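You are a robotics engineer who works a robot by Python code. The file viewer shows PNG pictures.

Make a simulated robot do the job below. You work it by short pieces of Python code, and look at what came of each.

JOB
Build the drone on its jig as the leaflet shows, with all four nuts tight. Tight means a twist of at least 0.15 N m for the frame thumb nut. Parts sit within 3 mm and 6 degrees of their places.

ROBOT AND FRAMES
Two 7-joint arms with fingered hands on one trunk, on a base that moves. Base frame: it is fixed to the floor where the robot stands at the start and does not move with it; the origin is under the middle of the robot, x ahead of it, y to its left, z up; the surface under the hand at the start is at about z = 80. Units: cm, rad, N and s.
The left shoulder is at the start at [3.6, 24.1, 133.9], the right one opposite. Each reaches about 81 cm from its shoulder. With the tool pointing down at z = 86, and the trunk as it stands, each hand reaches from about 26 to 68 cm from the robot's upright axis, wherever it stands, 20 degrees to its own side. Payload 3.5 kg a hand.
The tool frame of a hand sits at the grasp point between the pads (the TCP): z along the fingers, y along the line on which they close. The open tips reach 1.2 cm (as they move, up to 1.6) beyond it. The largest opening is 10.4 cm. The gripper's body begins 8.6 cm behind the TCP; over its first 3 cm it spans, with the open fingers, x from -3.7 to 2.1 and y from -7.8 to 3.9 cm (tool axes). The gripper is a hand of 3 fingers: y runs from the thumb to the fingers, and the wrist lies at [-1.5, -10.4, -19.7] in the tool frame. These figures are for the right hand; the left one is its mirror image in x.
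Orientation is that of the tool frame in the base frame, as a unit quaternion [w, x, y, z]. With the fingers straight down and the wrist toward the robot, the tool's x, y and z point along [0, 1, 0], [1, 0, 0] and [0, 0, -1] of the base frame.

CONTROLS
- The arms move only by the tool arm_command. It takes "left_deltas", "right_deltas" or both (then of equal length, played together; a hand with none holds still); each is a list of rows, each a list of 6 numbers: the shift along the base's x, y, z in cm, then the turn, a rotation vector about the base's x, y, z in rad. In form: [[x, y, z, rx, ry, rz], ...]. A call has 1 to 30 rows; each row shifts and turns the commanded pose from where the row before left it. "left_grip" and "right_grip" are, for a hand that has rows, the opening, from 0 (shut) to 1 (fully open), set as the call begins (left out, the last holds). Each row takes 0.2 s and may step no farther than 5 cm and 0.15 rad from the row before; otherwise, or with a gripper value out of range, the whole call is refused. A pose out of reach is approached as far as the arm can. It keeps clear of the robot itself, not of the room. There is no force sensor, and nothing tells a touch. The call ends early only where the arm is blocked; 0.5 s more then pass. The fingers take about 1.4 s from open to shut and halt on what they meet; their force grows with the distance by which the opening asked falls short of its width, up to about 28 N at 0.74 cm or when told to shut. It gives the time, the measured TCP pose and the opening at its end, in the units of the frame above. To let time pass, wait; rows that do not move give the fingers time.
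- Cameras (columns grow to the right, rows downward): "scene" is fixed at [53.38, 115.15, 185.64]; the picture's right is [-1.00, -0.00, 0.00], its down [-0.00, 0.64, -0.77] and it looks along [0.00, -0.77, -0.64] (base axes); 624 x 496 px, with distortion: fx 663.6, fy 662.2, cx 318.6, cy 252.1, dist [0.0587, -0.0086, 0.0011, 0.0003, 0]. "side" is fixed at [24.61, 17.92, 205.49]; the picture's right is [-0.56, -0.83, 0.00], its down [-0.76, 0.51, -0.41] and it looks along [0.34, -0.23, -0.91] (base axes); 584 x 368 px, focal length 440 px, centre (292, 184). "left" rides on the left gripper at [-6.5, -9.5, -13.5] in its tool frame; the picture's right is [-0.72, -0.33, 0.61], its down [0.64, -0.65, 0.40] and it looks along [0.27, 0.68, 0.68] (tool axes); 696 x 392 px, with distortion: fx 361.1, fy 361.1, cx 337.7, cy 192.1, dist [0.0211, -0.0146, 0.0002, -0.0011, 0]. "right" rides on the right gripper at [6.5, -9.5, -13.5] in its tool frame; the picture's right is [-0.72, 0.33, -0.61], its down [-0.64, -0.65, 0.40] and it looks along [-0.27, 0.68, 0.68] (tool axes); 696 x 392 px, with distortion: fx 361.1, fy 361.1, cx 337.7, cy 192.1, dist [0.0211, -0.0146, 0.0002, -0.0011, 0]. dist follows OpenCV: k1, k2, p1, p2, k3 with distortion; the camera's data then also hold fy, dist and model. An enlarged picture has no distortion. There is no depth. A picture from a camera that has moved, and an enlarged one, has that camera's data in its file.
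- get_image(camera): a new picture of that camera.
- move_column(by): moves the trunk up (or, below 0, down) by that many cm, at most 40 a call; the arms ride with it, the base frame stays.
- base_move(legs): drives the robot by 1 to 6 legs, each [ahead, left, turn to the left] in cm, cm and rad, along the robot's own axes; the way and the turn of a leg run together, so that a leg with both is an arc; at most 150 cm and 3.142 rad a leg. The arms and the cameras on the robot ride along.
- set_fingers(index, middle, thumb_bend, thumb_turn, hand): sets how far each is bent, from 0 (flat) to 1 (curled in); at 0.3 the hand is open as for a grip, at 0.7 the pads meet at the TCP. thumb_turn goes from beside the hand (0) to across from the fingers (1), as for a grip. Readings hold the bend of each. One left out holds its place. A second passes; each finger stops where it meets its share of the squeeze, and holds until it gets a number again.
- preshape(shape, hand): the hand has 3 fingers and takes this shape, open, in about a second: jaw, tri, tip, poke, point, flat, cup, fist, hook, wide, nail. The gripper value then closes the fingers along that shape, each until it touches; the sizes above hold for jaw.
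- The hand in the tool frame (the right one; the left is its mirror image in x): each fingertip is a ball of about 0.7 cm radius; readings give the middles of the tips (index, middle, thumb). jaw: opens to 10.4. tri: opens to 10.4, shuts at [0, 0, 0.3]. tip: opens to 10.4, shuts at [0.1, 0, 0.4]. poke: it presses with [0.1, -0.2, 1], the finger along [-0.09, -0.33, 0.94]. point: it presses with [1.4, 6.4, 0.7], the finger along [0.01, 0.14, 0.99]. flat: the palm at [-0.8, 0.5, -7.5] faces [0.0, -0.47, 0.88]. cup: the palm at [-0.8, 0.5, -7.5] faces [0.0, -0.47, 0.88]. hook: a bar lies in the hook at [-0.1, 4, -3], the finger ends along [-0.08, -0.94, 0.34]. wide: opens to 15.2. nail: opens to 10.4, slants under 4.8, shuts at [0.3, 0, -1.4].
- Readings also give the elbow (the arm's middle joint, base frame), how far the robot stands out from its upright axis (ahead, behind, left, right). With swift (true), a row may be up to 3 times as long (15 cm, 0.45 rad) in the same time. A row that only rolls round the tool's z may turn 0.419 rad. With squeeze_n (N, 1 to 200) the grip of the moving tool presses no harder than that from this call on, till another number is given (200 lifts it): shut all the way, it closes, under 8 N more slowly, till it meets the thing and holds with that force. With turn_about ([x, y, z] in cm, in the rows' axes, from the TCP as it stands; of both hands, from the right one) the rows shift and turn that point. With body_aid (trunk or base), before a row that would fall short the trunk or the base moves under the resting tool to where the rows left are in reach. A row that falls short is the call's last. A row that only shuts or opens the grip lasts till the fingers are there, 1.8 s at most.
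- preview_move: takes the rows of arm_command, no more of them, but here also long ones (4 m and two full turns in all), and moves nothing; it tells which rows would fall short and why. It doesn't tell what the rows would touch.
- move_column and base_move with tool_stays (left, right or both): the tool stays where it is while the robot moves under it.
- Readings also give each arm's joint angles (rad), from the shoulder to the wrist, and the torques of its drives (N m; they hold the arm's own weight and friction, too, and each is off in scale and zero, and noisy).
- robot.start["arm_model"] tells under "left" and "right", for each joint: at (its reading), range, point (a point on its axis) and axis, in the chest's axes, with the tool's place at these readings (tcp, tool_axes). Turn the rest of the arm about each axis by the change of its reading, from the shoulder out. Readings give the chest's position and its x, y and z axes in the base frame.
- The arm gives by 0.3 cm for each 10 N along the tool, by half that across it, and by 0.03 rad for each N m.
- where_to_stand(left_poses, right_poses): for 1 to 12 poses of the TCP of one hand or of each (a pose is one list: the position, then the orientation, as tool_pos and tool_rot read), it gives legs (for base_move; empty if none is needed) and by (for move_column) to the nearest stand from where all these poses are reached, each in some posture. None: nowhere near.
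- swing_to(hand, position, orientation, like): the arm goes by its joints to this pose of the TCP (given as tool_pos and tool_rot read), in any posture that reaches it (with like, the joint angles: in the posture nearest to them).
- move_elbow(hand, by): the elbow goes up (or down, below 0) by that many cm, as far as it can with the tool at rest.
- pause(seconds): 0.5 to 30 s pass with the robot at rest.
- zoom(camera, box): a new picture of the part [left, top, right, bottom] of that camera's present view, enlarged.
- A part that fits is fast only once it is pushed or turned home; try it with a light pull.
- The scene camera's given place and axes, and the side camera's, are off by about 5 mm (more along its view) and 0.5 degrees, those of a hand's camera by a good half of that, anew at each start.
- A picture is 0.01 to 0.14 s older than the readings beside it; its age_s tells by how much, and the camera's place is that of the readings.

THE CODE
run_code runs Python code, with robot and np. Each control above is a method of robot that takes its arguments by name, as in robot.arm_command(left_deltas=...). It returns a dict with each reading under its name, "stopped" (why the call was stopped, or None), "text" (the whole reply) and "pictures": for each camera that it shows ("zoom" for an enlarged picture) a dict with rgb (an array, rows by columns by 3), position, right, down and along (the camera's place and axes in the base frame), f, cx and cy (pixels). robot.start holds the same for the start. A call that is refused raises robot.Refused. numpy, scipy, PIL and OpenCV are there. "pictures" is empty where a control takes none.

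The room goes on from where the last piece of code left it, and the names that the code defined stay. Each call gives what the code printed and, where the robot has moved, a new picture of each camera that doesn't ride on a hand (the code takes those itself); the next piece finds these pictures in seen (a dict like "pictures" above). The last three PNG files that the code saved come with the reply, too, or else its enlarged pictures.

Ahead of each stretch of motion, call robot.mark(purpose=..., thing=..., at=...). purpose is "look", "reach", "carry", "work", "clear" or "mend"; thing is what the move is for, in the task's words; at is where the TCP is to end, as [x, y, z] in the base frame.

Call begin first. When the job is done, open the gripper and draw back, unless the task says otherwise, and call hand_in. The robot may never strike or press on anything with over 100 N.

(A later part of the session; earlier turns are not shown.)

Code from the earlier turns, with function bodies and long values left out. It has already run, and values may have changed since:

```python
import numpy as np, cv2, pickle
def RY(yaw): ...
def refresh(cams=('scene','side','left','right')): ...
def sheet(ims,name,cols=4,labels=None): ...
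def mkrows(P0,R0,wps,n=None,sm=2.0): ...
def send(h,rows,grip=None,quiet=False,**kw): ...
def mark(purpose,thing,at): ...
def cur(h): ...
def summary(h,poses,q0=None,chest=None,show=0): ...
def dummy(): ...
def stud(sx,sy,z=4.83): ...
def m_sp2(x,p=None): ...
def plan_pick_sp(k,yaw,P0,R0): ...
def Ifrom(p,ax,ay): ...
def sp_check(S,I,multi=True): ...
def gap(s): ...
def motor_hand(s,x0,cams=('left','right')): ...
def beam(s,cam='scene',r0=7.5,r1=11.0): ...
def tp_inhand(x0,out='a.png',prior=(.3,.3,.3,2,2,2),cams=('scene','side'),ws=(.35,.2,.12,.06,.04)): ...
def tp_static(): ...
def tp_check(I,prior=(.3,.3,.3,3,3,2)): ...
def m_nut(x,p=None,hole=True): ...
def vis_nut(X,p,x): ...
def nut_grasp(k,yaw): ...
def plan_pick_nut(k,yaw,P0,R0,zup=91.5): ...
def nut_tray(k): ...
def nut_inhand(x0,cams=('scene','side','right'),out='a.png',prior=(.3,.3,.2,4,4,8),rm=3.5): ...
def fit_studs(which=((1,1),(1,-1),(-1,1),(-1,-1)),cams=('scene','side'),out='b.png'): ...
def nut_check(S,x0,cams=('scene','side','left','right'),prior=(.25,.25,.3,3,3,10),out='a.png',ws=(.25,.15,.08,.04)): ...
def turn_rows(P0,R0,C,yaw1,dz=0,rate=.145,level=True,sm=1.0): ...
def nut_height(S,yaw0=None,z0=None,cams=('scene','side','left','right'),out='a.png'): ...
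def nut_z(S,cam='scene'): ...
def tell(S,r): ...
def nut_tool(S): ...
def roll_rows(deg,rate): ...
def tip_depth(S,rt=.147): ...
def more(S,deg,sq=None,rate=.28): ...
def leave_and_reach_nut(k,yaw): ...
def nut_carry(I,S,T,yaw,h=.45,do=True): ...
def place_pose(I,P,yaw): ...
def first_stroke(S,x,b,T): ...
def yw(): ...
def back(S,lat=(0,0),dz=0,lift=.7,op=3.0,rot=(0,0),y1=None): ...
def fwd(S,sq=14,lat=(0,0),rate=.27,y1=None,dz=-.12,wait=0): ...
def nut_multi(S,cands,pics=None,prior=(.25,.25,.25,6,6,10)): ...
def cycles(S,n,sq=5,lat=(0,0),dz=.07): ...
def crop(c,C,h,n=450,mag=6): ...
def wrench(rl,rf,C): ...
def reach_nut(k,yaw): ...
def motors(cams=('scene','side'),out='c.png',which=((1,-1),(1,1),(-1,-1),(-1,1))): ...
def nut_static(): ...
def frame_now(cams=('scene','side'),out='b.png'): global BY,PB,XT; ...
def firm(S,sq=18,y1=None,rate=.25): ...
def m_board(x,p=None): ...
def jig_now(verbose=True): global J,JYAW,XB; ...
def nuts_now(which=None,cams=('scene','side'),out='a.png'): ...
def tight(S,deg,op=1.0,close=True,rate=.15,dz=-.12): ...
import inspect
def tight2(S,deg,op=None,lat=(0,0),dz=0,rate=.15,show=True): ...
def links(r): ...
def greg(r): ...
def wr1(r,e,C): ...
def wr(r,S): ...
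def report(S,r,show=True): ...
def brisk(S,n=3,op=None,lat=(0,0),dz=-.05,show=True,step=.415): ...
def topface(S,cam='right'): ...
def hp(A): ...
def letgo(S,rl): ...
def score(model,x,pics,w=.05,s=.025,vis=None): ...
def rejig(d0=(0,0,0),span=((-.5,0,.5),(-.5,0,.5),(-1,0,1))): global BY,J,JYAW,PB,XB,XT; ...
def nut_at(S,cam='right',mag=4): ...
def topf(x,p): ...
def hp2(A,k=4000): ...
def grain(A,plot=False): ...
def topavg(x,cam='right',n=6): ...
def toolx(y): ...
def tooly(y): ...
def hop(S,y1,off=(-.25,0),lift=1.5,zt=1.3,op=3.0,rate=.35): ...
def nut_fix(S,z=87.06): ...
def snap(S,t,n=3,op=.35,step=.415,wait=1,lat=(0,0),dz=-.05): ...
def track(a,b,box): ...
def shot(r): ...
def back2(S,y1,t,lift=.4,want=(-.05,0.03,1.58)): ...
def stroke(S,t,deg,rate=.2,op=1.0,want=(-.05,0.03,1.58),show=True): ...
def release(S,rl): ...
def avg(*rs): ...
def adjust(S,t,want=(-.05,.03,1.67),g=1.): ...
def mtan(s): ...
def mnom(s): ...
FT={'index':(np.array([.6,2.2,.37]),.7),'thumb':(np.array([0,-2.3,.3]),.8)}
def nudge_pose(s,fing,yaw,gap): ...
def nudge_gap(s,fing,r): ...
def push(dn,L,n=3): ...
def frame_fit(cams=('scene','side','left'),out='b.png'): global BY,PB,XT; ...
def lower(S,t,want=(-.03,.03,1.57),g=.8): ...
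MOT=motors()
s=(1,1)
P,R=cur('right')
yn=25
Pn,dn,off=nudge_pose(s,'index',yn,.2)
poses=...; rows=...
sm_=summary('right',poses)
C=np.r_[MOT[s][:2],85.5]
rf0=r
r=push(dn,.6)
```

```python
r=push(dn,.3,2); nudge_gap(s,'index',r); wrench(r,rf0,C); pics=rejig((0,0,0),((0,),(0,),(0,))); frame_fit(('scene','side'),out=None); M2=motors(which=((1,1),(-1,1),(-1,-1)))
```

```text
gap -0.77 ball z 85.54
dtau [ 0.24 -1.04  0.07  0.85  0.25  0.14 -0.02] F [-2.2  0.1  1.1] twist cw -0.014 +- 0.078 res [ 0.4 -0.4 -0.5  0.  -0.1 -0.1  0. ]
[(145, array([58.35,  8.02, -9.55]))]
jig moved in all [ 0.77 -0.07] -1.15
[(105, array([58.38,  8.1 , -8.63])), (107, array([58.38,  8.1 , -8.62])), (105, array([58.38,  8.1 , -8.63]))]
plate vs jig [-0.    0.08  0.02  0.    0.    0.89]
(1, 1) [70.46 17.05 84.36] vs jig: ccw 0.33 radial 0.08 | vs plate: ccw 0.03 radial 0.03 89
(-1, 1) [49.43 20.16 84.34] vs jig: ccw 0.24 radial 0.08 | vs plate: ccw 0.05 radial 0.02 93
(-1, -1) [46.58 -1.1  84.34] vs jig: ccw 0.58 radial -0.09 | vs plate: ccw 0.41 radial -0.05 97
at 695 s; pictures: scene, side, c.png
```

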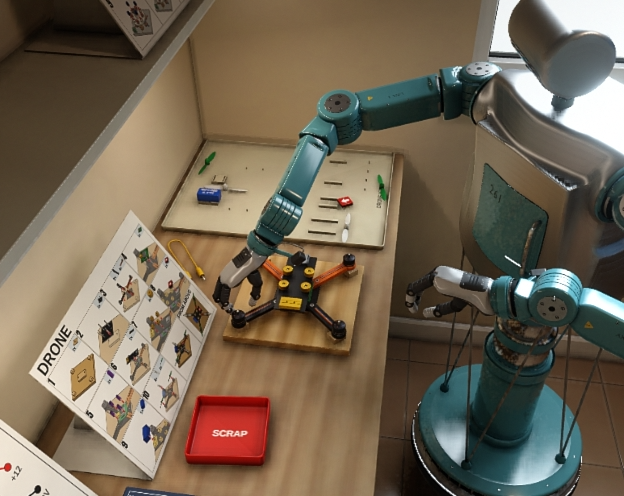

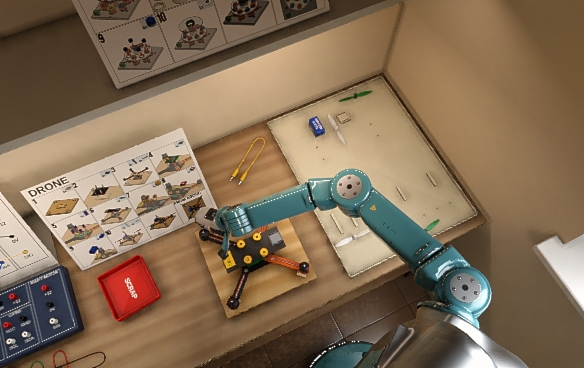

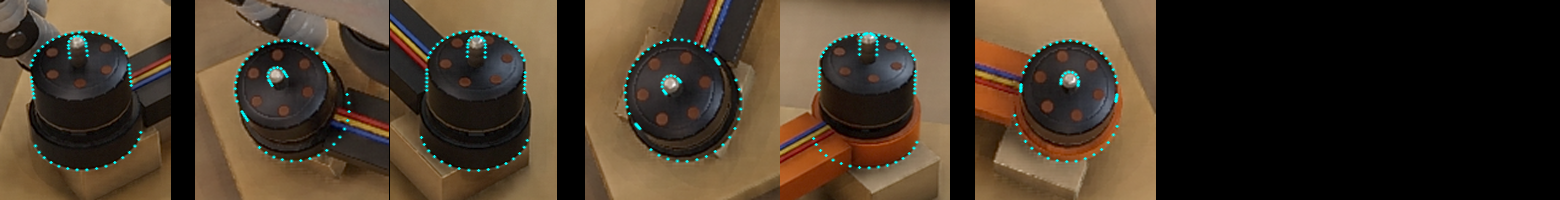

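```python
dprev=dn; s=(1,-1); MOT[s]=mnom(s)+.44*mtan(s); MOT[(-1,-1)]=M2[(-1,-1)]; yn=80; Pn,dn,off=nudge_pose(s,'index',yn,.2); P,R=cur('right')
rows,poses=mkrows(P,R,[(P-dprev*.8,R),(np.r_[(P-dprev*.8)[:2],89.6],RY(28)),(np.r_[Pn[:2],89.6],RY(yn)),(np.r_[Pn[:2],88.],RY(yn)),(Pn,RY(yn))],13,1.0)
print(len(rows),np.array([p for p,_ in poses]).round(1).tolist(),off); sm_=summary('right',poses)
assert sm_[:,10].max()<.02 and np.abs(np.array(rows)[:,3:]).max()<.15
mark('mend','orange arm',list(Pn))
r=send('right',rows,quiet=True); frame_fit(('scene','side'),out=None); MOT=motors(); g=nudge_gap(s,'index',r); refresh(); C=np.r_[MOT[s][:2],85.5]; rf0=r
sheet([crop('scene',C,5,450),crop('side',C,5,450),crop('right',C,5,450)],'a.png',4)
```

```text
13 [[70.3, 13.7, 86.8], [70.4, 13.3, 89.3], [70.3, 11.5, 89.6], [70.3, 9.6, 89.6], [70.2, 7.6, 89.6], [70.1, 5.7, 89.6], [70.0, 3.7, 89.6], [70.0, 1.8, 89.6], [69.9, -0.2, 89.6], [69.8, -2.1, 89.6], [69.7, -4.0, 89.5], [69.7, -4.7, 87.4], [69.7, -4.7, 85.9]] 0.4399999999999983
minElbZ 113 roomElb 27.4 roomWr 19.6 chest 27.2 jm [1.4 0.9 0.8 1.1 0.8 1.1 2. ] err 0.000 maxstep 0.25 end [ 1.39  0.91 -1.54  1.11  2.05 -0.87 -1.02] [ 46. -29. 113.]
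[(109, array([58.38,  8.1 , -8.72])), (108, array([58.38,  8.1 , -8.72])), (109, array([58.38,  8.1 , -8.72]))]
plate vs jig [-0.01  0.08  0.02  0.    0.    0.79]
(1, -1) [66.88 -4.34 84.33] vs jig: ccw -0.26 radial -0.01 | vs plate: ccw -0.51 radial 0.06 38
(1, 1) [70.49 17.01 84.35] vs jig: ccw 0.29 radial 0.07 | vs plate: ccw 0.02 radial 0.04 90
(-1, -1) [46.58 -1.1  84.34] vs jig: ccw 0.58 radial -0.09 | vs plate: ccw 0.44 radial -0.05 93
(-1, 1) [49.44 20.16 84.34] vs jig: ccw 0.24 radial 0.08 | vs plate: ccw 0.07 radial 0.01 90
gap 0.96 ball z 85.61
at 698 s; pictures: scene, side, c.png, a.png
```

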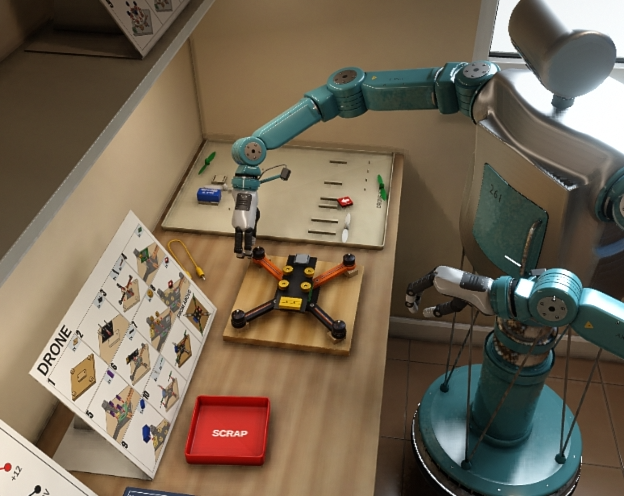

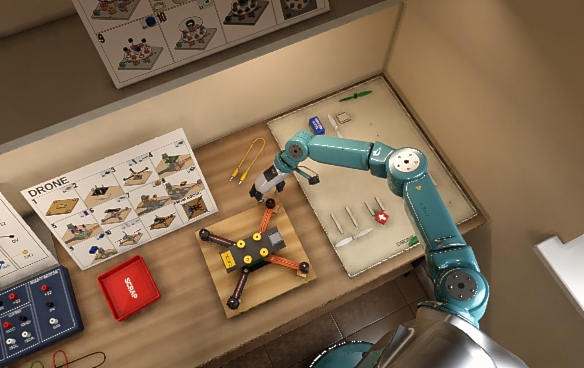

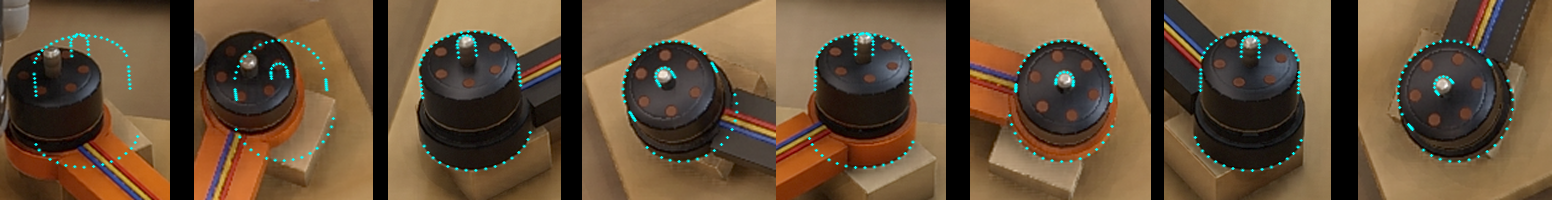

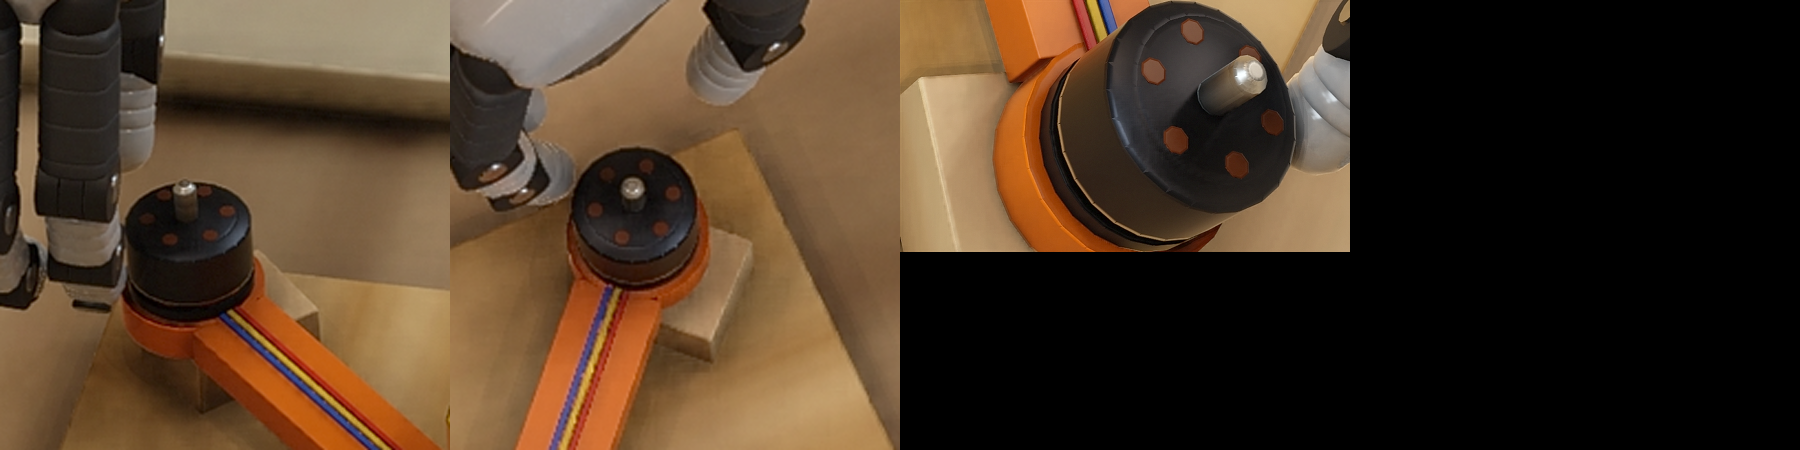

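```python
src=inspect.getsource(motors).replace('for k in(-.3,0,.3):','for k in(-.6,-.3,0,.3,.6):')
exec(src)
MOT=motors(); g=nudge_gap(s,'index',r)
```

```text
(1, -1) [67.63 -3.73 84.36] vs jig: ccw 0.71 radial -0.06 | vs plate: ccw 0.46 radial 0.00 81
(1, 1) [70.49 17.01 84.36] vs jig: ccw 0.29 radial 0.07 | vs plate: ccw 0.02 radial 0.04 89
(-1, -1) [46.58 -1.1  84.34] vs jig: ccw 0.58 radial -0.09 | vs plate: ccw 0.44 radial -0.05 92
(-1, 1) [49.44 20.16 84.34] vs jig: ccw 0.24 radial 0.08 | vs plate: ccw 0.07 radial 0.01 90
gap -0.00 ball z 85.61
at 698 s; pictures: c.png
```

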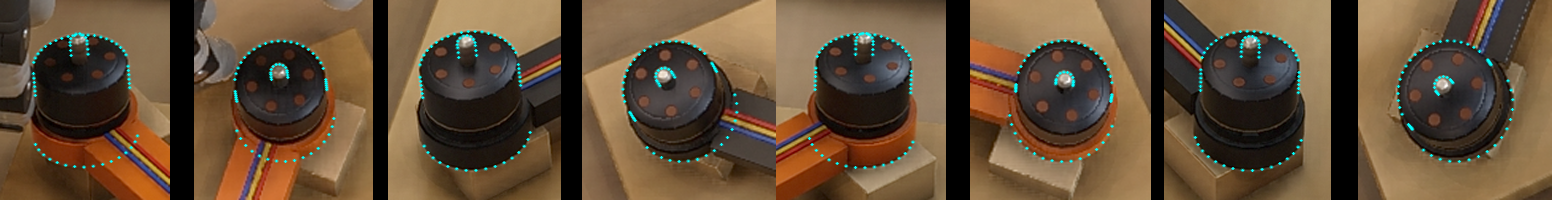

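```python
mark('mend','orange arm',list(Pn+dn*.9))
r=push(dn,.7); nudge_gap(s,'index',r); wrench(r,rf0,C); frame_fit(('scene','side'),out=None); M2=motors()
```

```text
gap -0.68 ball z 85.55
dtau [-0.83  0.16 -0.6   0.05  0.11 -0.33 -0.05] F [-1.2 -0.5 -0.4] twist cw -0.056 +- 0.079 res [-0.3  0.3 -0.3 -0.6  1.   0.1 -0.3]
[(107, array([58.32,  8.06, -9.52])), (105, array([58.32,  8.06, -9.51])), (106, array([58.32,  8.06, -9.5 ]))]
plate vs jig [-0.06  0.04  0.02  0.    0.   -0.01]
(1, -1) [67.4  -3.91 84.36] vs jig: ccw 0.41 radial -0.06 | vs plate: ccw 0.44 radial 0.01 77
(1, 1) [70.54 16.84 84.36] vs jig: ccw 0.12 radial 0.01 | vs plate: ccw 0.05 radial 0.04 91
(-1, -1) [46.41 -0.98 84.34] vs jig: ccw 0.38 radial -0.02 | vs plate: ccw 0.45 radial -0.05 93
(-1, 1) [49.5  20.2  84.33] vs jig: ccw 0.16 radial 0.07 | vs plate: ccw 0.13 radial 0.01 89
at 699 s; pictures: scene, side, c.png
```

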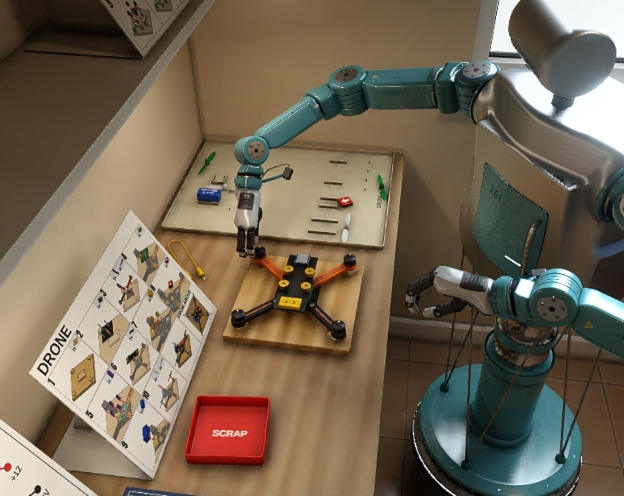

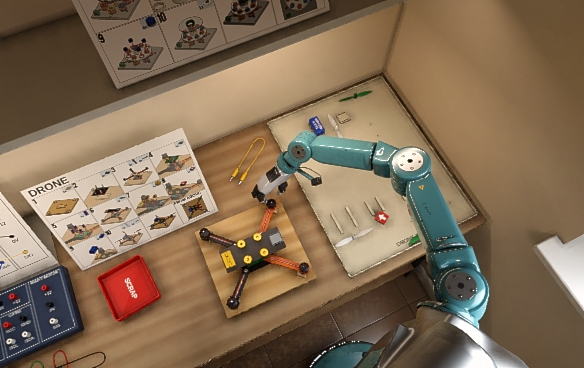

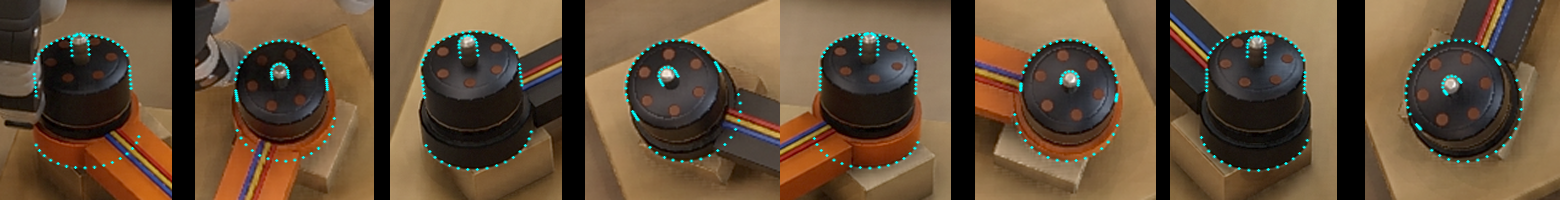

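```python
r=push(dn,.55); nudge_gap(s,'index',r); wrench(r,rf0,C); pics=rejig((0,0,0),((0,),(0,),(0,))); frame_fit(('scene','side'),out=None); M2=motors()
```

```text
gap -0.91 ball z 85.52
dtau [-1.6   0.21 -1.62  1.65  0.23 -1.06  0.09] F [-5.  -0.8 -0.4] twist cw -0.003 +- 0.079 res [ 0.5  1.3 -0.9  1.7 -0.3  0.6  0.1]
[(167, array([58.36,  8.02, -9.57]))]
jig moved in all [ 0.78 -0.08] -1.17
[(106, array([ 58.36,   8.  , -10.31])), (105, array([ 58.36,   8.  , -10.32])), (107, array([ 58.36,   8.  , -10.3 ]))]
plate vs jig [-0.03 -0.02  0.02  0.    0.   -0.77]
(1, -1) [67.21 -4.13 84.37] vs jig: ccw 0.13 radial 0.01 | vs plate: ccw 0.37 radial 0.01 83
(1, 1) [70.69 16.61 84.36] vs jig: ccw -0.14 radial 0.00 | vs plate: ccw 0.06 radial 0.04 87
(-1, -1) [46.32 -0.88 84.35] vs jig: ccw 0.25 radial -0.01 | vs plate: ccw 0.45 radial -0.05 86
(-1, 1) [49.69 20.25 84.34] vs jig: ccw -0.01 radial 0.01 | vs plate: ccw 0.15 radial 0.01 89
at 700 s; pictures: scene, side, c.png
```

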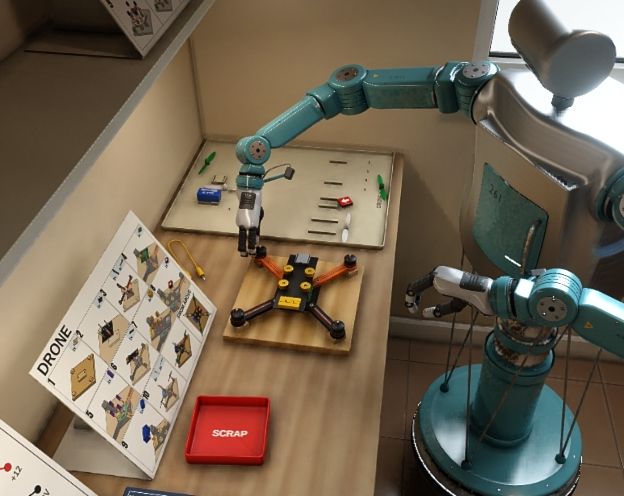

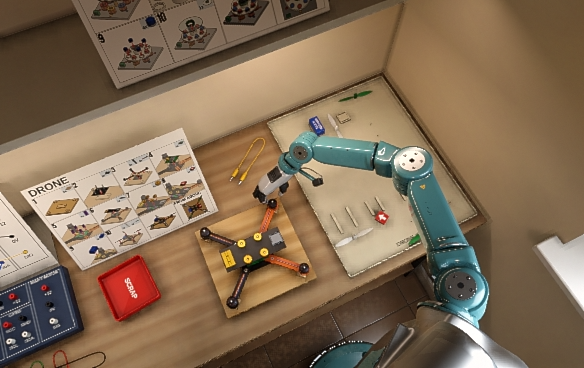

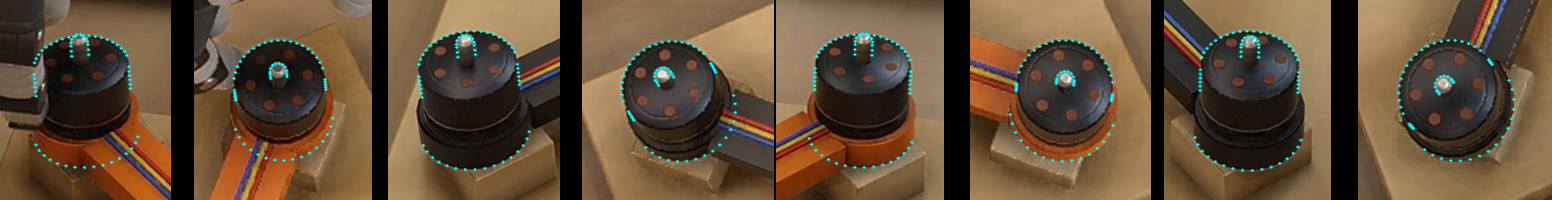

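```python
def to_nut(S,y1,pre=(),x=-.03,zh=.7,n=None,ztr=90.4,purpose='reach'):
    P,R=cur('right'); Pt=np.r_[stud(*S)[:2],87.06+1.58]-x*toolx(y1); P1=pre[-1][0] if pre else P
    wps=list(pre)+[(np.r_[P1[:2],ztr],R),(np.r_[Pt[:2],ztr],RY(y1)),(Pt+[0,0,zh],RY(y1))]
    rows,poses=mkrows(P,R,wps,n,1.0); sm_=summary('right',poses); print(len(rows),np.array([p for p,_ in poses]).round(1).tolist())
    assert sm_[:,10].max()<.02 and np.abs(np.array(rows)[:,3:]).max()<.15
    mark(purpose,'frame thumb nut',list(Pt))
    r=send('right',rows,quiet=True,grip=3.0/10.4); tell(S,r); return r
P,R=cur('right'); S=(1,-1)
r=to_nut(S,40,[(P-dn*.9,R)],x=.04,purpose='mend'); frame_fit(('scene','side'),out=None); t,x,p=nut_fix(S); dummy()
```

```text
minElbZ 114 roomElb 26.6 roomWr 20.9 chest 28.3 jm [1.3 1.3 0.8 0.6 0.8 1.1 2. ] err 0.000 maxstep 0.42 end [ 1.57  0.91 -1.77  1.89  0.84 -0.88  1.01] [ 47. -29. 117.]
8 [[69.5, -5.0, 87.2], [69.2, -4.5, 90.2], [67.6, -2.7, 90.4], [65.9, -0.9, 90.4], [64.2, 1.0, 90.4], [62.4, 2.9, 90.4], [60.8, 4.7, 90.2], [60.3, 5.2, 89.3]]
t 702.0 tcp-stud [-0.25  0.22  2.45] ang [ 0.2  0.  40.1] w 3.04 elb 116 q6 -0.91 tq [-0.26, 0.4, 0.05] 
[(101, array([ 58.36,   7.99, -10.21])), (102, array([ 58.36,   7.99, -10.19])), (103, array([ 58.36,   7.99, -10.17]))]
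plate vs jig [-0.03 -0.02  0.02  0.    0.   -0.65]
(1, -1) right xyz [60.26  5.28 86.99] faces world 3.2 [(30, np.float64(3.3)), (31, np.float64(3.2)), (14, np.float64(25.3))]
   in tool [-0.23  0.02  2.48]  by stud [-0.34  0.05  2.48]
at 702 s; pictures: scene, side, z.png
```

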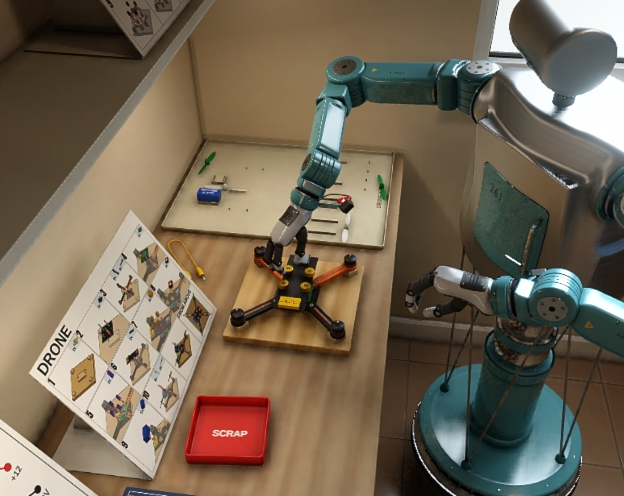

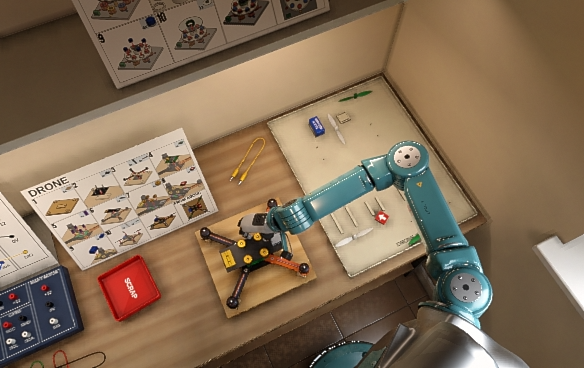

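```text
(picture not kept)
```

```python
t=lower(S,t,want=(.03,.02,1.62),g=.85); dummy()
```

```text
t 702.8 tcp-stud [-0.09 -0.04  1.48] ang [ 0.1  0.2 40.2] w 3.04 elb 115 q6 -0.89 tq [-0.39, 0.46, 0.08] 
(1, -1) right xyz [60.27  5.11 87.07] faces world 3.7 [(35, np.float64(3.6)), (35, np.float64(3.7)), (28, np.float64(23.0))]
   in tool [-0.08  0.02  1.52]  by stud [-0.03  0.1   1.52]
at 703 s; pictures: scene, side, z.png
```

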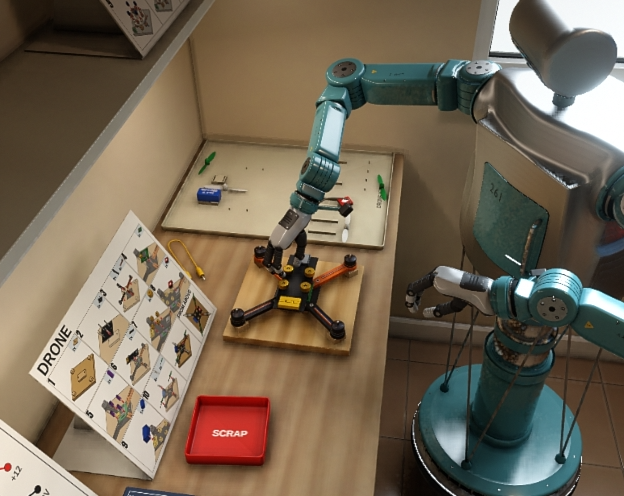

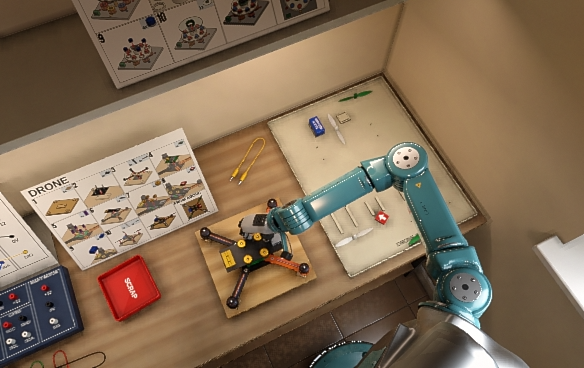

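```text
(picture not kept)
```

```python
rl=stroke(S,t,-95,rate=.24,op=1.1,want=(.0,.02,1.56),show=False); t=release(S,rl); dummy()
```

```text
t 706.0 tcp-stud [-0.12 -0.14  1.43] ang [  0.2   0.3 135.3] w 1.3 elb 114 q6 -1.39 tq [0.1, -0.68, 0.11] 
   tips [[0.66, 1.46, 0.37], [-1.18, 1.1, 0.37], [-0.22, -1.53, 0.32]]
   Ftool [ 2.8 -2.7 -1. ] cw -0.03+-0.06
   in tool [-0.09  0.06  1.5 ] faces: world 5.7 hand 20.4 [27, 29, 21]
   tip depth 0.273 (far edge -0.095, width 0.28, side 0.01)
dtau [-0.9   2.22 -0.45 -0.6  -0.48 -0.6   0.08] F [-0.2 -3.9  0.2] twist cw 0.023 +- 0.071 res [-0.9  0.8  0.9  0.1  0.2  0.1 -0.2]
   Ftool [ 0.  -0.2 -0.8] cw -0.05+-0.06
(1, -1) right xyz [60.29  5.19 87.31] faces world 5.1 [(43, np.float64(5.1)), (42, np.float64(5.2)), (30, np.float64(21.2))]
   in tool [-0.3   0.44  1.69]  by stud [-0.19  0.27  1.69]
at 707 s; pictures: scene, side, z.png
```

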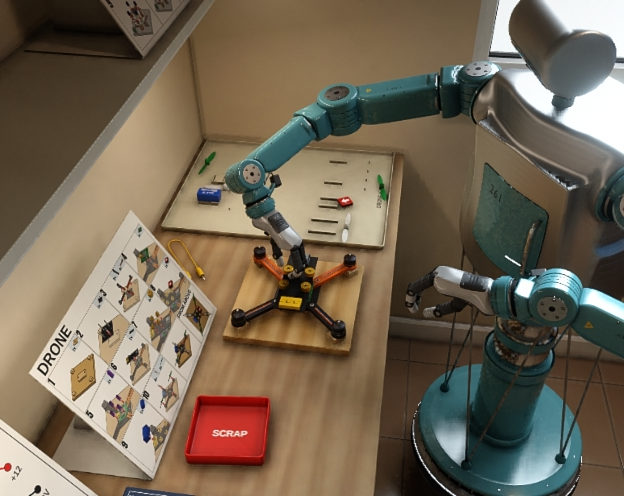

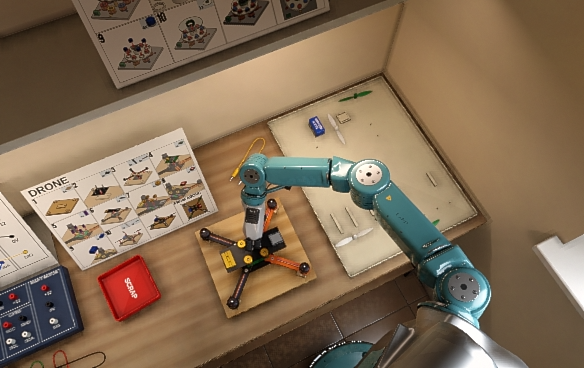

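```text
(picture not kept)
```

```python
frame_fit(('scene','side'),out=None); MOT=motors(out='c.png')
s=(1,-1); yn=85; Pn,dn,off=nudge_pose(s,'index',yn,.15); P,R=cur('right')
rows,poses=mkrows(P,R,[(P+[0,0,1.7],R),(np.r_[Pn[:2],90.2],RY(yn)),(np.r_[Pn[:2],88.],RY(yn)),(Pn,RY(yn))],11,1.0)
print(len(rows),np.array([p for p,_ in poses]).round(1).tolist(),off); sm_=summary('right',poses)
assert sm_[:,10].max()<.02 and np.abs(np.array(rows)[:,3:]).max()<.15 and off>0
mark('mend','orange arm',list(Pn))
r=send('right',rows,quiet=True); g=nudge_gap(s,'index',r); C=np.r_[MOT[s][:2],85.5]; rf0=r; M2=motors(which=((1,-1),))
```

```text
[(105, array([58.32,  7.99, -9.5 ])), (106, array([58.32,  7.99, -9.49])), (107, array([58.32,  8.  , -9.49]))]
plate vs jig [-0.07 -0.02  0.02  0.    0.    0.04]
(1, -1) [67.36 -3.96 84.36] vs jig: ccw 0.36 radial -0.03 | vs plate: ccw 0.41 radial -0.01 81
(1, 1) [70.54 16.77 84.36] vs jig: ccw 0.08 radial -0.03 | vs plate: ccw 0.05 radial 0.04 86
(-1, -1) [46.39 -1.03 84.34] vs jig: ccw 0.41 radial 0.02 | vs plate: ccw 0.42 radial -0.05 95
(-1, 1) [49.49 20.15 84.34] vs jig: ccw 0.20 radial 0.05 | vs plate: ccw 0.12 radial 0.02 94
11 [[60.5, 4.7, 90.0], [61.5, 3.7, 90.4], [62.6, 2.5, 90.4], [63.7, 1.3, 90.4], [64.8, 0.1, 90.3], [66.0, -1.1, 90.3], [67.1, -2.2, 90.3], [68.2, -3.4, 90.2], [69.3, -4.6, 90.1], [69.6, -4.9, 87.6], [69.6, -4.9, 85.9]] 0.41429526353748836
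minElbZ 113 roomElb 27.5 roomWr 19.6 chest 29.3 jm [1.5 1.  1.  1.  0.7 0.6 1.4] err 0.000 maxstep 0.07 end [ 1.4   0.88 -1.55  1.04  2.12 -0.94 -1.16] [ 47. -28. 113.]
gap 0.14 ball z 85.24
(1, -1) [67.37 -3.96 84.37] vs jig: ccw 0.36 radial -0.03 | vs plate: ccw 0.42 radial -0.01 77
at 710 s; pictures: scene, side, c.png
```

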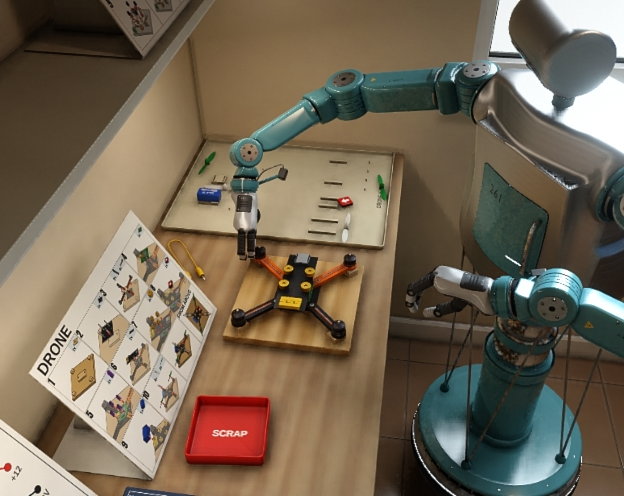

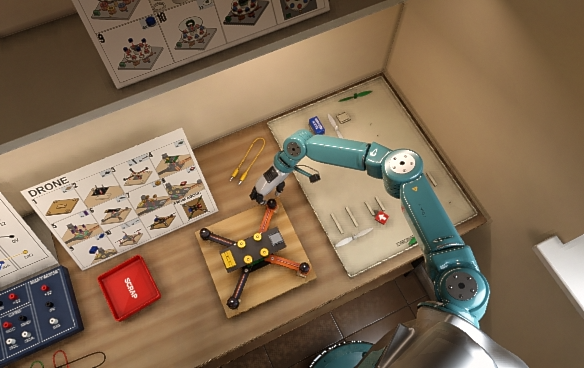

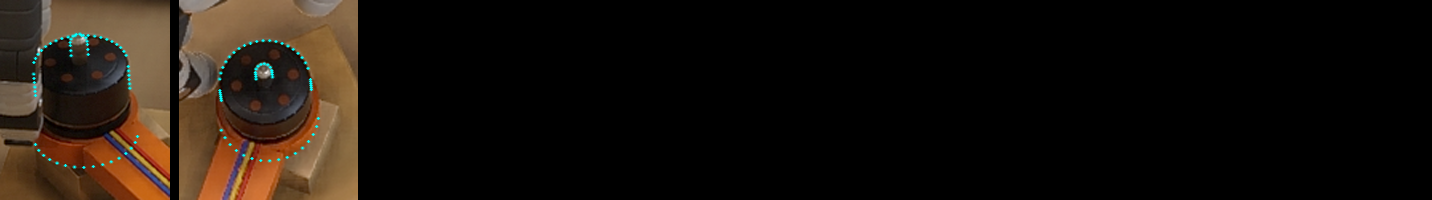

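```python
mark('mend','orange arm',list(Pn+dn*.9))
r=send('right',[[float(dn[0]*.88*k),float(dn[1]*.88*k),z,0,0,0] for k,z in((.4,.2),(.4,0),(.2,0))],quiet=True); nudge_gap(s,'index',r); wrench(r,rf0,C); frame_fit(('scene','side'),out=None); M2=motors()
```

```text
gap -0.57 ball z 85.56
dtau [-0.97  0.41 -0.42 -0.29 -0.08 -0.53  0.07] F [-1.8 -1.7  0.1] twist cw 0.077 +- 0.078 res [-0.4 -0.6  0.6 -0.8  0.1 -0.3 -0. ]
[(106, array([ 58.36,   7.99, -10.31])), (106, array([ 58.36,   7.99, -10.31])), (105, array([ 58.36,   7.99, -10.32]))]
plate vs jig [-0.03 -0.03  0.02  0.    0.   -0.79]
(1, -1) [67.17 -4.16 84.37] vs jig: ccw 0.08 radial 0.01 | vs plate: ccw 0.33 radial 0.01 78
(1, 1) [70.69 16.6  84.36] vs jig: ccw -0.15 radial 0.00 | vs plate: ccw 0.07 radial 0.04 88
(-1, -1) [46.33 -0.89 84.34] vs jig: ccw 0.25 radial -0.01 | vs plate: ccw 0.45 radial -0.05 83
(-1, 1) [49.69 20.25 84.34] vs jig: ccw -0.01 radial 0.01 | vs plate: ccw 0.15 radial 0.02 88
at 711 s; pictures: scene, side, c.png
```

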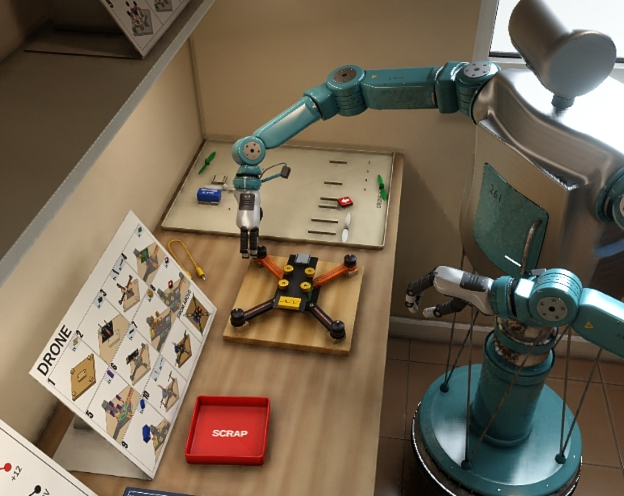

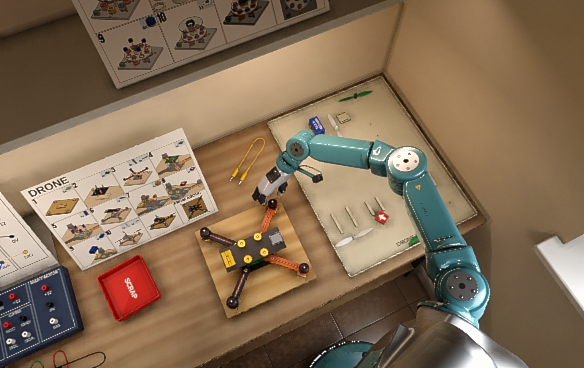

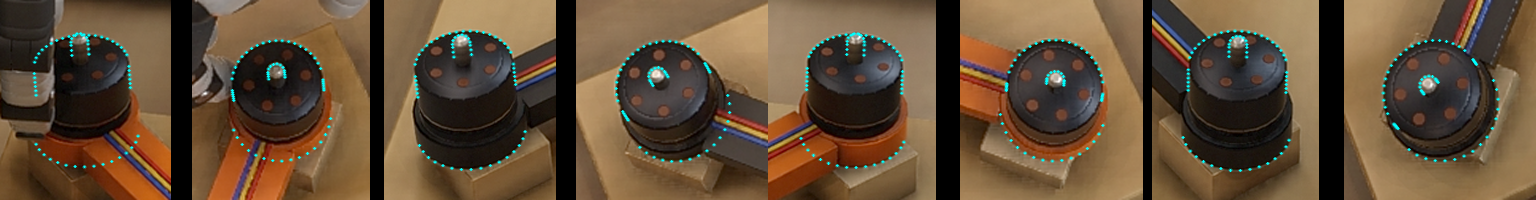

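```python
r=push(dn,.35,2); nudge_gap(s,'index',r); wrench(r,rf0,C); pics=rejig((0,0,0),((0,),(0,),(0,))); frame_fit(('scene','side'),out=None); M2=motors()
```

```text
gap -0.91 ball z 85.40
dtau [-0.39  0.81  0.   -0.58 -0.13 -0.16  0.03] F [-0.3 -1.6  0.4] twist cw 0.070 +- 0.078 res [-0.6 -0.2  0.6 -0.6  0.2 -0.2 -0.1]
[(165, array([58.36,  8.02, -9.58]))]
jig moved in all [ 0.78 -0.08] -1.18
[(107, array([ 58.36,   7.98, -10.34])), (107, array([ 58.36,   7.98, -10.34])), (106, array([ 58.36,   7.98, -10.35]))]
plate vs jig [-0.03 -0.03  0.02  0.    0.   -0.8 ]
(1, -1) [66.72 -4.5  84.36] vs jig: ccw -0.48 radial 0.03 | vs plate: ccw -0.23 radial 0.02 79
(1, 1) [70.69 16.59 84.34] vs jig: ccw -0.15 radial -0.00 | vs plate: ccw 0.07 radial 0.04 90
(-1, -1) [46.32 -0.89 84.34] vs jig: ccw 0.25 radial -0.01 | vs plate: ccw 0.45 radial -0.05 87
(-1, 1) [49.7  20.24 84.34] vs jig: ccw -0.01 radial 0.00 | vs plate: ccw 0.15 radial 0.01 88
at 712 s; pictures: scene, side, c.png
```

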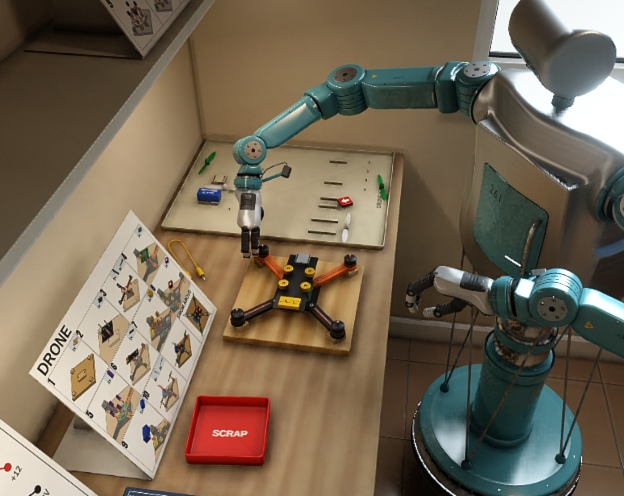

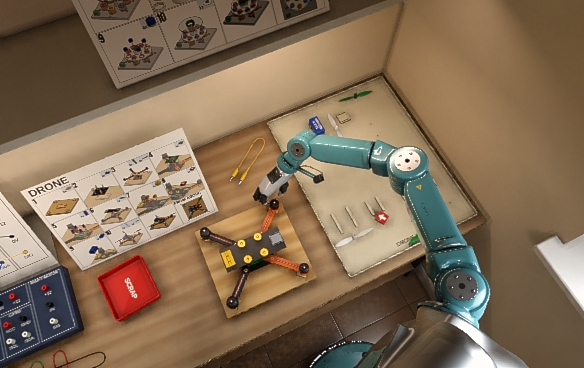

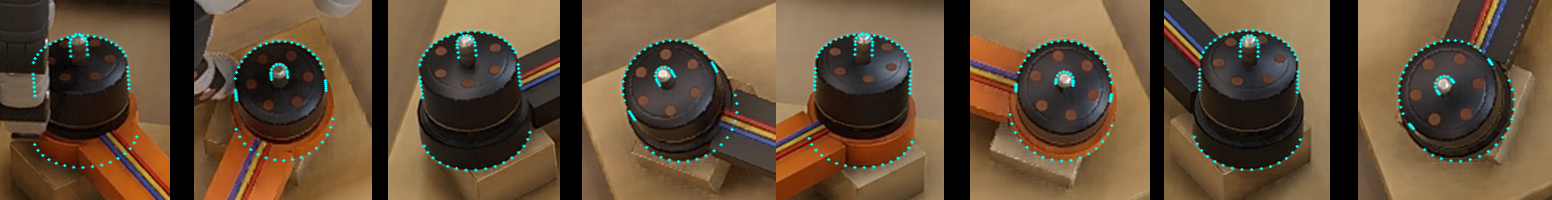

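```python
MOT=M2; dprev=dn; s=(1,-1); yn=70; Pn,dn,off=nudge_pose(s,'thumb',yn,.15); P,R=cur('right')
rows,poses=mkrows(P,R,[(P-dprev*.6,R),(np.r_[(P-dprev*.6)[:2],89.0],R),(np.r_[Pn[:2],89.0],RY(yn)),(Pn,RY(yn))],8,1.0)
print(len(rows),np.array([p for p,_ in poses]).round(1).tolist(),off); sm_=summary('right',poses)
for p_,R_ in poses:
    print([round(float(min(np.linalg.norm((p_+R_@np.array(f))[:2]-MOT[s][:2])-.75-(1.39 if p_[2]-1.2<86.1 else .25 if p_[2]-1.2<87.2 else -9),9)),1) for f in([.6,2.2,0],[-1.1,2.2,0],[0,-2.3,0])],end='')
dummy()
```

```text
8 [[69.0, -5.1, 86.4], [69.0, -5.0, 88.4], [68.4, -4.7, 89.0], [67.5, -4.4, 89.0], [66.6, -4.1, 89.0], [65.7, -3.8, 88.8], [65.6, -3.7, 86.9], [65.6, -3.7, 85.8]] -0.22850819801530967
minElbZ 114 roomElb 25.6 roomWr 19.5 chest 32.9 jm [1.4 1.3 0.8 1.  0.7 1.1 1.9] err 0.000 maxstep 0.16 end [ 1.5   1.04 -1.75  1.47  1.84 -0.61 -0.55] [ 45. -32. 116.]
[0.4, 1.7, 1.4][9.0, 9.0, 9.0][9.0, 9.0, 9.0][9.0, 9.0, 9.0][9.0, 9.0, 9.0][9.0, 9.0, 9.0][1.1, 0.4, 0.2][1.1, 0.4, 0.2]
at 712 s; pictures: z.png
```

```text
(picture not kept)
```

```python
mark('mend','orange arm',list(Pn))
r=send('right',rows,quiet=True); g=nudge_gap(s,'thumb',r); rf0=r; C=np.r_[MOT[s][:2],85.5]
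r=push(dn,g+.45); nudge_gap(s,'thumb',r); wrench(r,rf0,C); frame_fit(('scene','side'),out=None); M2=motors()
```

```text
gap 0.36 ball z 85.56
gap -0.39 ball z 85.59
dtau [ 1.72  0.65 -0.49  0.91 -0.13  0.04  0.08] F [-1.1 -0.6  2.2] twist cw 0.051 +- 0.077 res [ 2.1  0.8 -2.4  2.5 -1.9  0.8  0.7]
[(112, array([58.43,  8.06, -9.52])), (110, array([58.43,  8.06, -9.51])), (111, array([58.43,  8.06, -9.51]))]
plate vs jig [0.04 0.04 0.02 0.   0.   0.02]
(1, -1) [66.97 -4.27 84.36] vs jig: ccw -0.14 radial -0.01 | vs plate: ccw -0.20 radial -0.00 54
(1, 1) [70.68 16.77 84.35] vs jig: ccw -0.01 radial 0.09 | vs plate: ccw -0.02 radial 0.04 90
(-1, -1) [46.49 -0.95 84.34] vs jig: ccw 0.40 radial -0.10 | vs plate: ccw 0.40 radial -0.05 89
(-1, 1) [49.63 20.23 84.34] vs jig: ccw 0.05 radial 0.03 | vs plate: ccw 0.10 radial 0.02 88
at 715 s; pictures: scene, side, c.png
```

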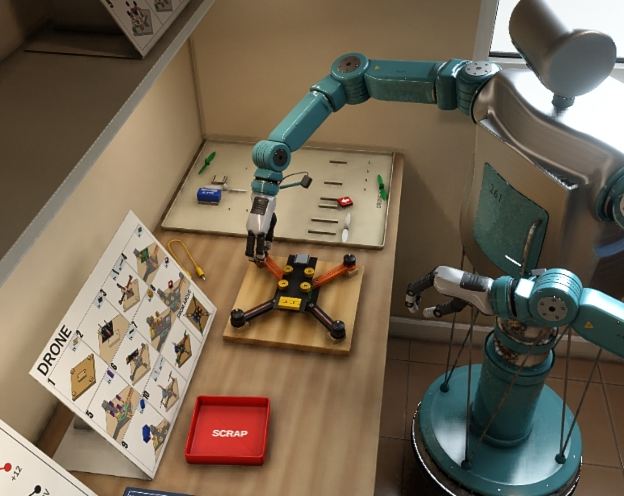

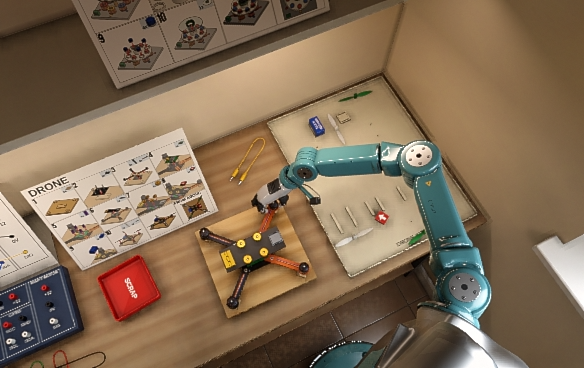

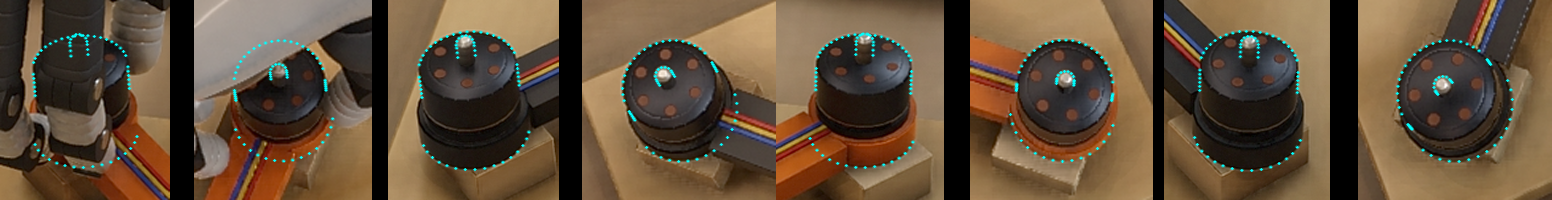

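```python
r=send('right',[[float(dn[0]*.45*k),float(dn[1]*.45*k),0,0,0,0] for k in (.6,.4,0,0,0)],quiet=True); nudge_gap(s,'thumb',r); wrench(r,rf0,C); frame_fit(('scene','side'),out=None); M2=motors(cams=('scene','side','right'),which=((1,-1),)); M2=motors()
```

```text
gap -0.84 ball z 85.61
dtau [ 1.6   0.11  0.22  0.41 -0.02  0.31  0.03] F [0.3 0.5 1.7] twist cw 0.031 +- 0.077 res [ 1.2  0.5 -1.5  1.2 -0.7  0.5  0.3]
[(114, array([58.38,  8.09, -8.68])), (114, array([58.38,  8.09, -8.67])), (116, array([58.38,  8.09, -8.67]))]
plate vs jig [-0.01  0.08  0.02  0.    0.    0.87]
(1, -1) [67.14 -4.07 84.35] vs jig: ccw 0.11 radial -0.08 | vs plate: ccw -0.15 radial -0.01 74
(1, -1) [67.18 -4.1  84.36] vs jig: ccw 0.13 radial -0.03 | vs plate: ccw -0.14 radial 0.04 53
(1, 1) [70.53 16.95 84.36] vs jig: ccw 0.23 radial 0.07 | vs plate: ccw -0.07 radial 0.04 91
(-1, -1) [46.57 -1.09 84.34] vs jig: ccw 0.57 radial -0.09 | vs plate: ccw 0.41 radial -0.05 99
(-1, 1) [49.4  20.12 84.34] vs jig: ccw 0.30 radial 0.08 | vs plate: ccw 0.10 radial 0.01 88
at 716 s; pictures: scene, side, c.png
```

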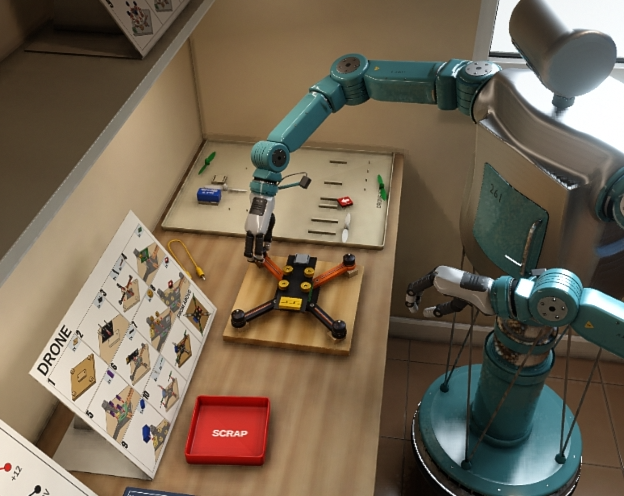

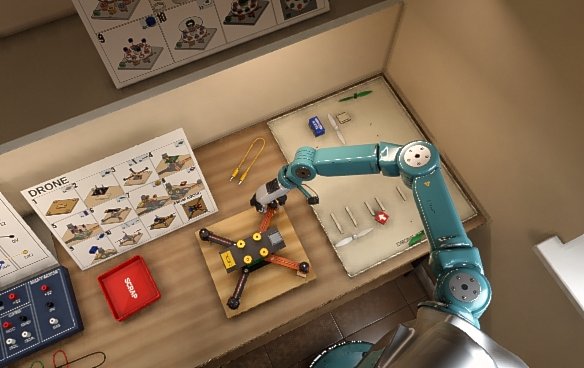

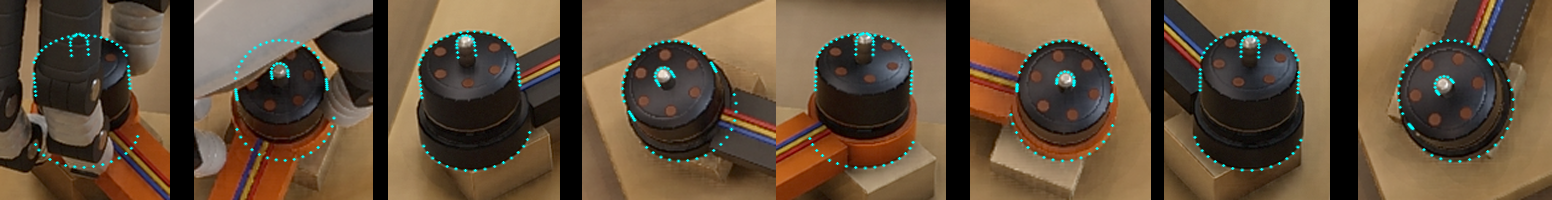

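```python
r=send('right',[[float(dn[0]*.16*k),float(dn[1]*.16*k),0,0,0,0] for k in (1,0,0)],quiet=True); nudge_gap(s,'thumb',r); wrench(r,rf0,C); frame_fit(('scene','side'),out=None); M2=motors(cams=('scene','side','right'),which=((1,-1),))
```

```text
gap -1.07 ball z 85.55
dtau [ 1.75 -0.43  0.13  0.36 -0.01  0.27  0.05] F [0.3 0.8 1.5] twist cw 0.038 +- 0.077 res [ 1.6 -0.3 -1.6  0.8 -0.9  0.1  0.4]
[(114, array([58.38,  8.1 , -8.7 ])), (113, array([58.38,  8.1 , -8.68])), (114, array([58.38,  8.1 , -8.7 ]))]
plate vs jig [-0.01  0.08  0.02  0.    0.    0.84]
(1, -1) [67.57 -3.85 84.34] vs jig: ccw 0.59 radial -0.01 | vs plate: ccw 0.34 radial 0.06 69
at 717 s; pictures: scene, side, c.png
```

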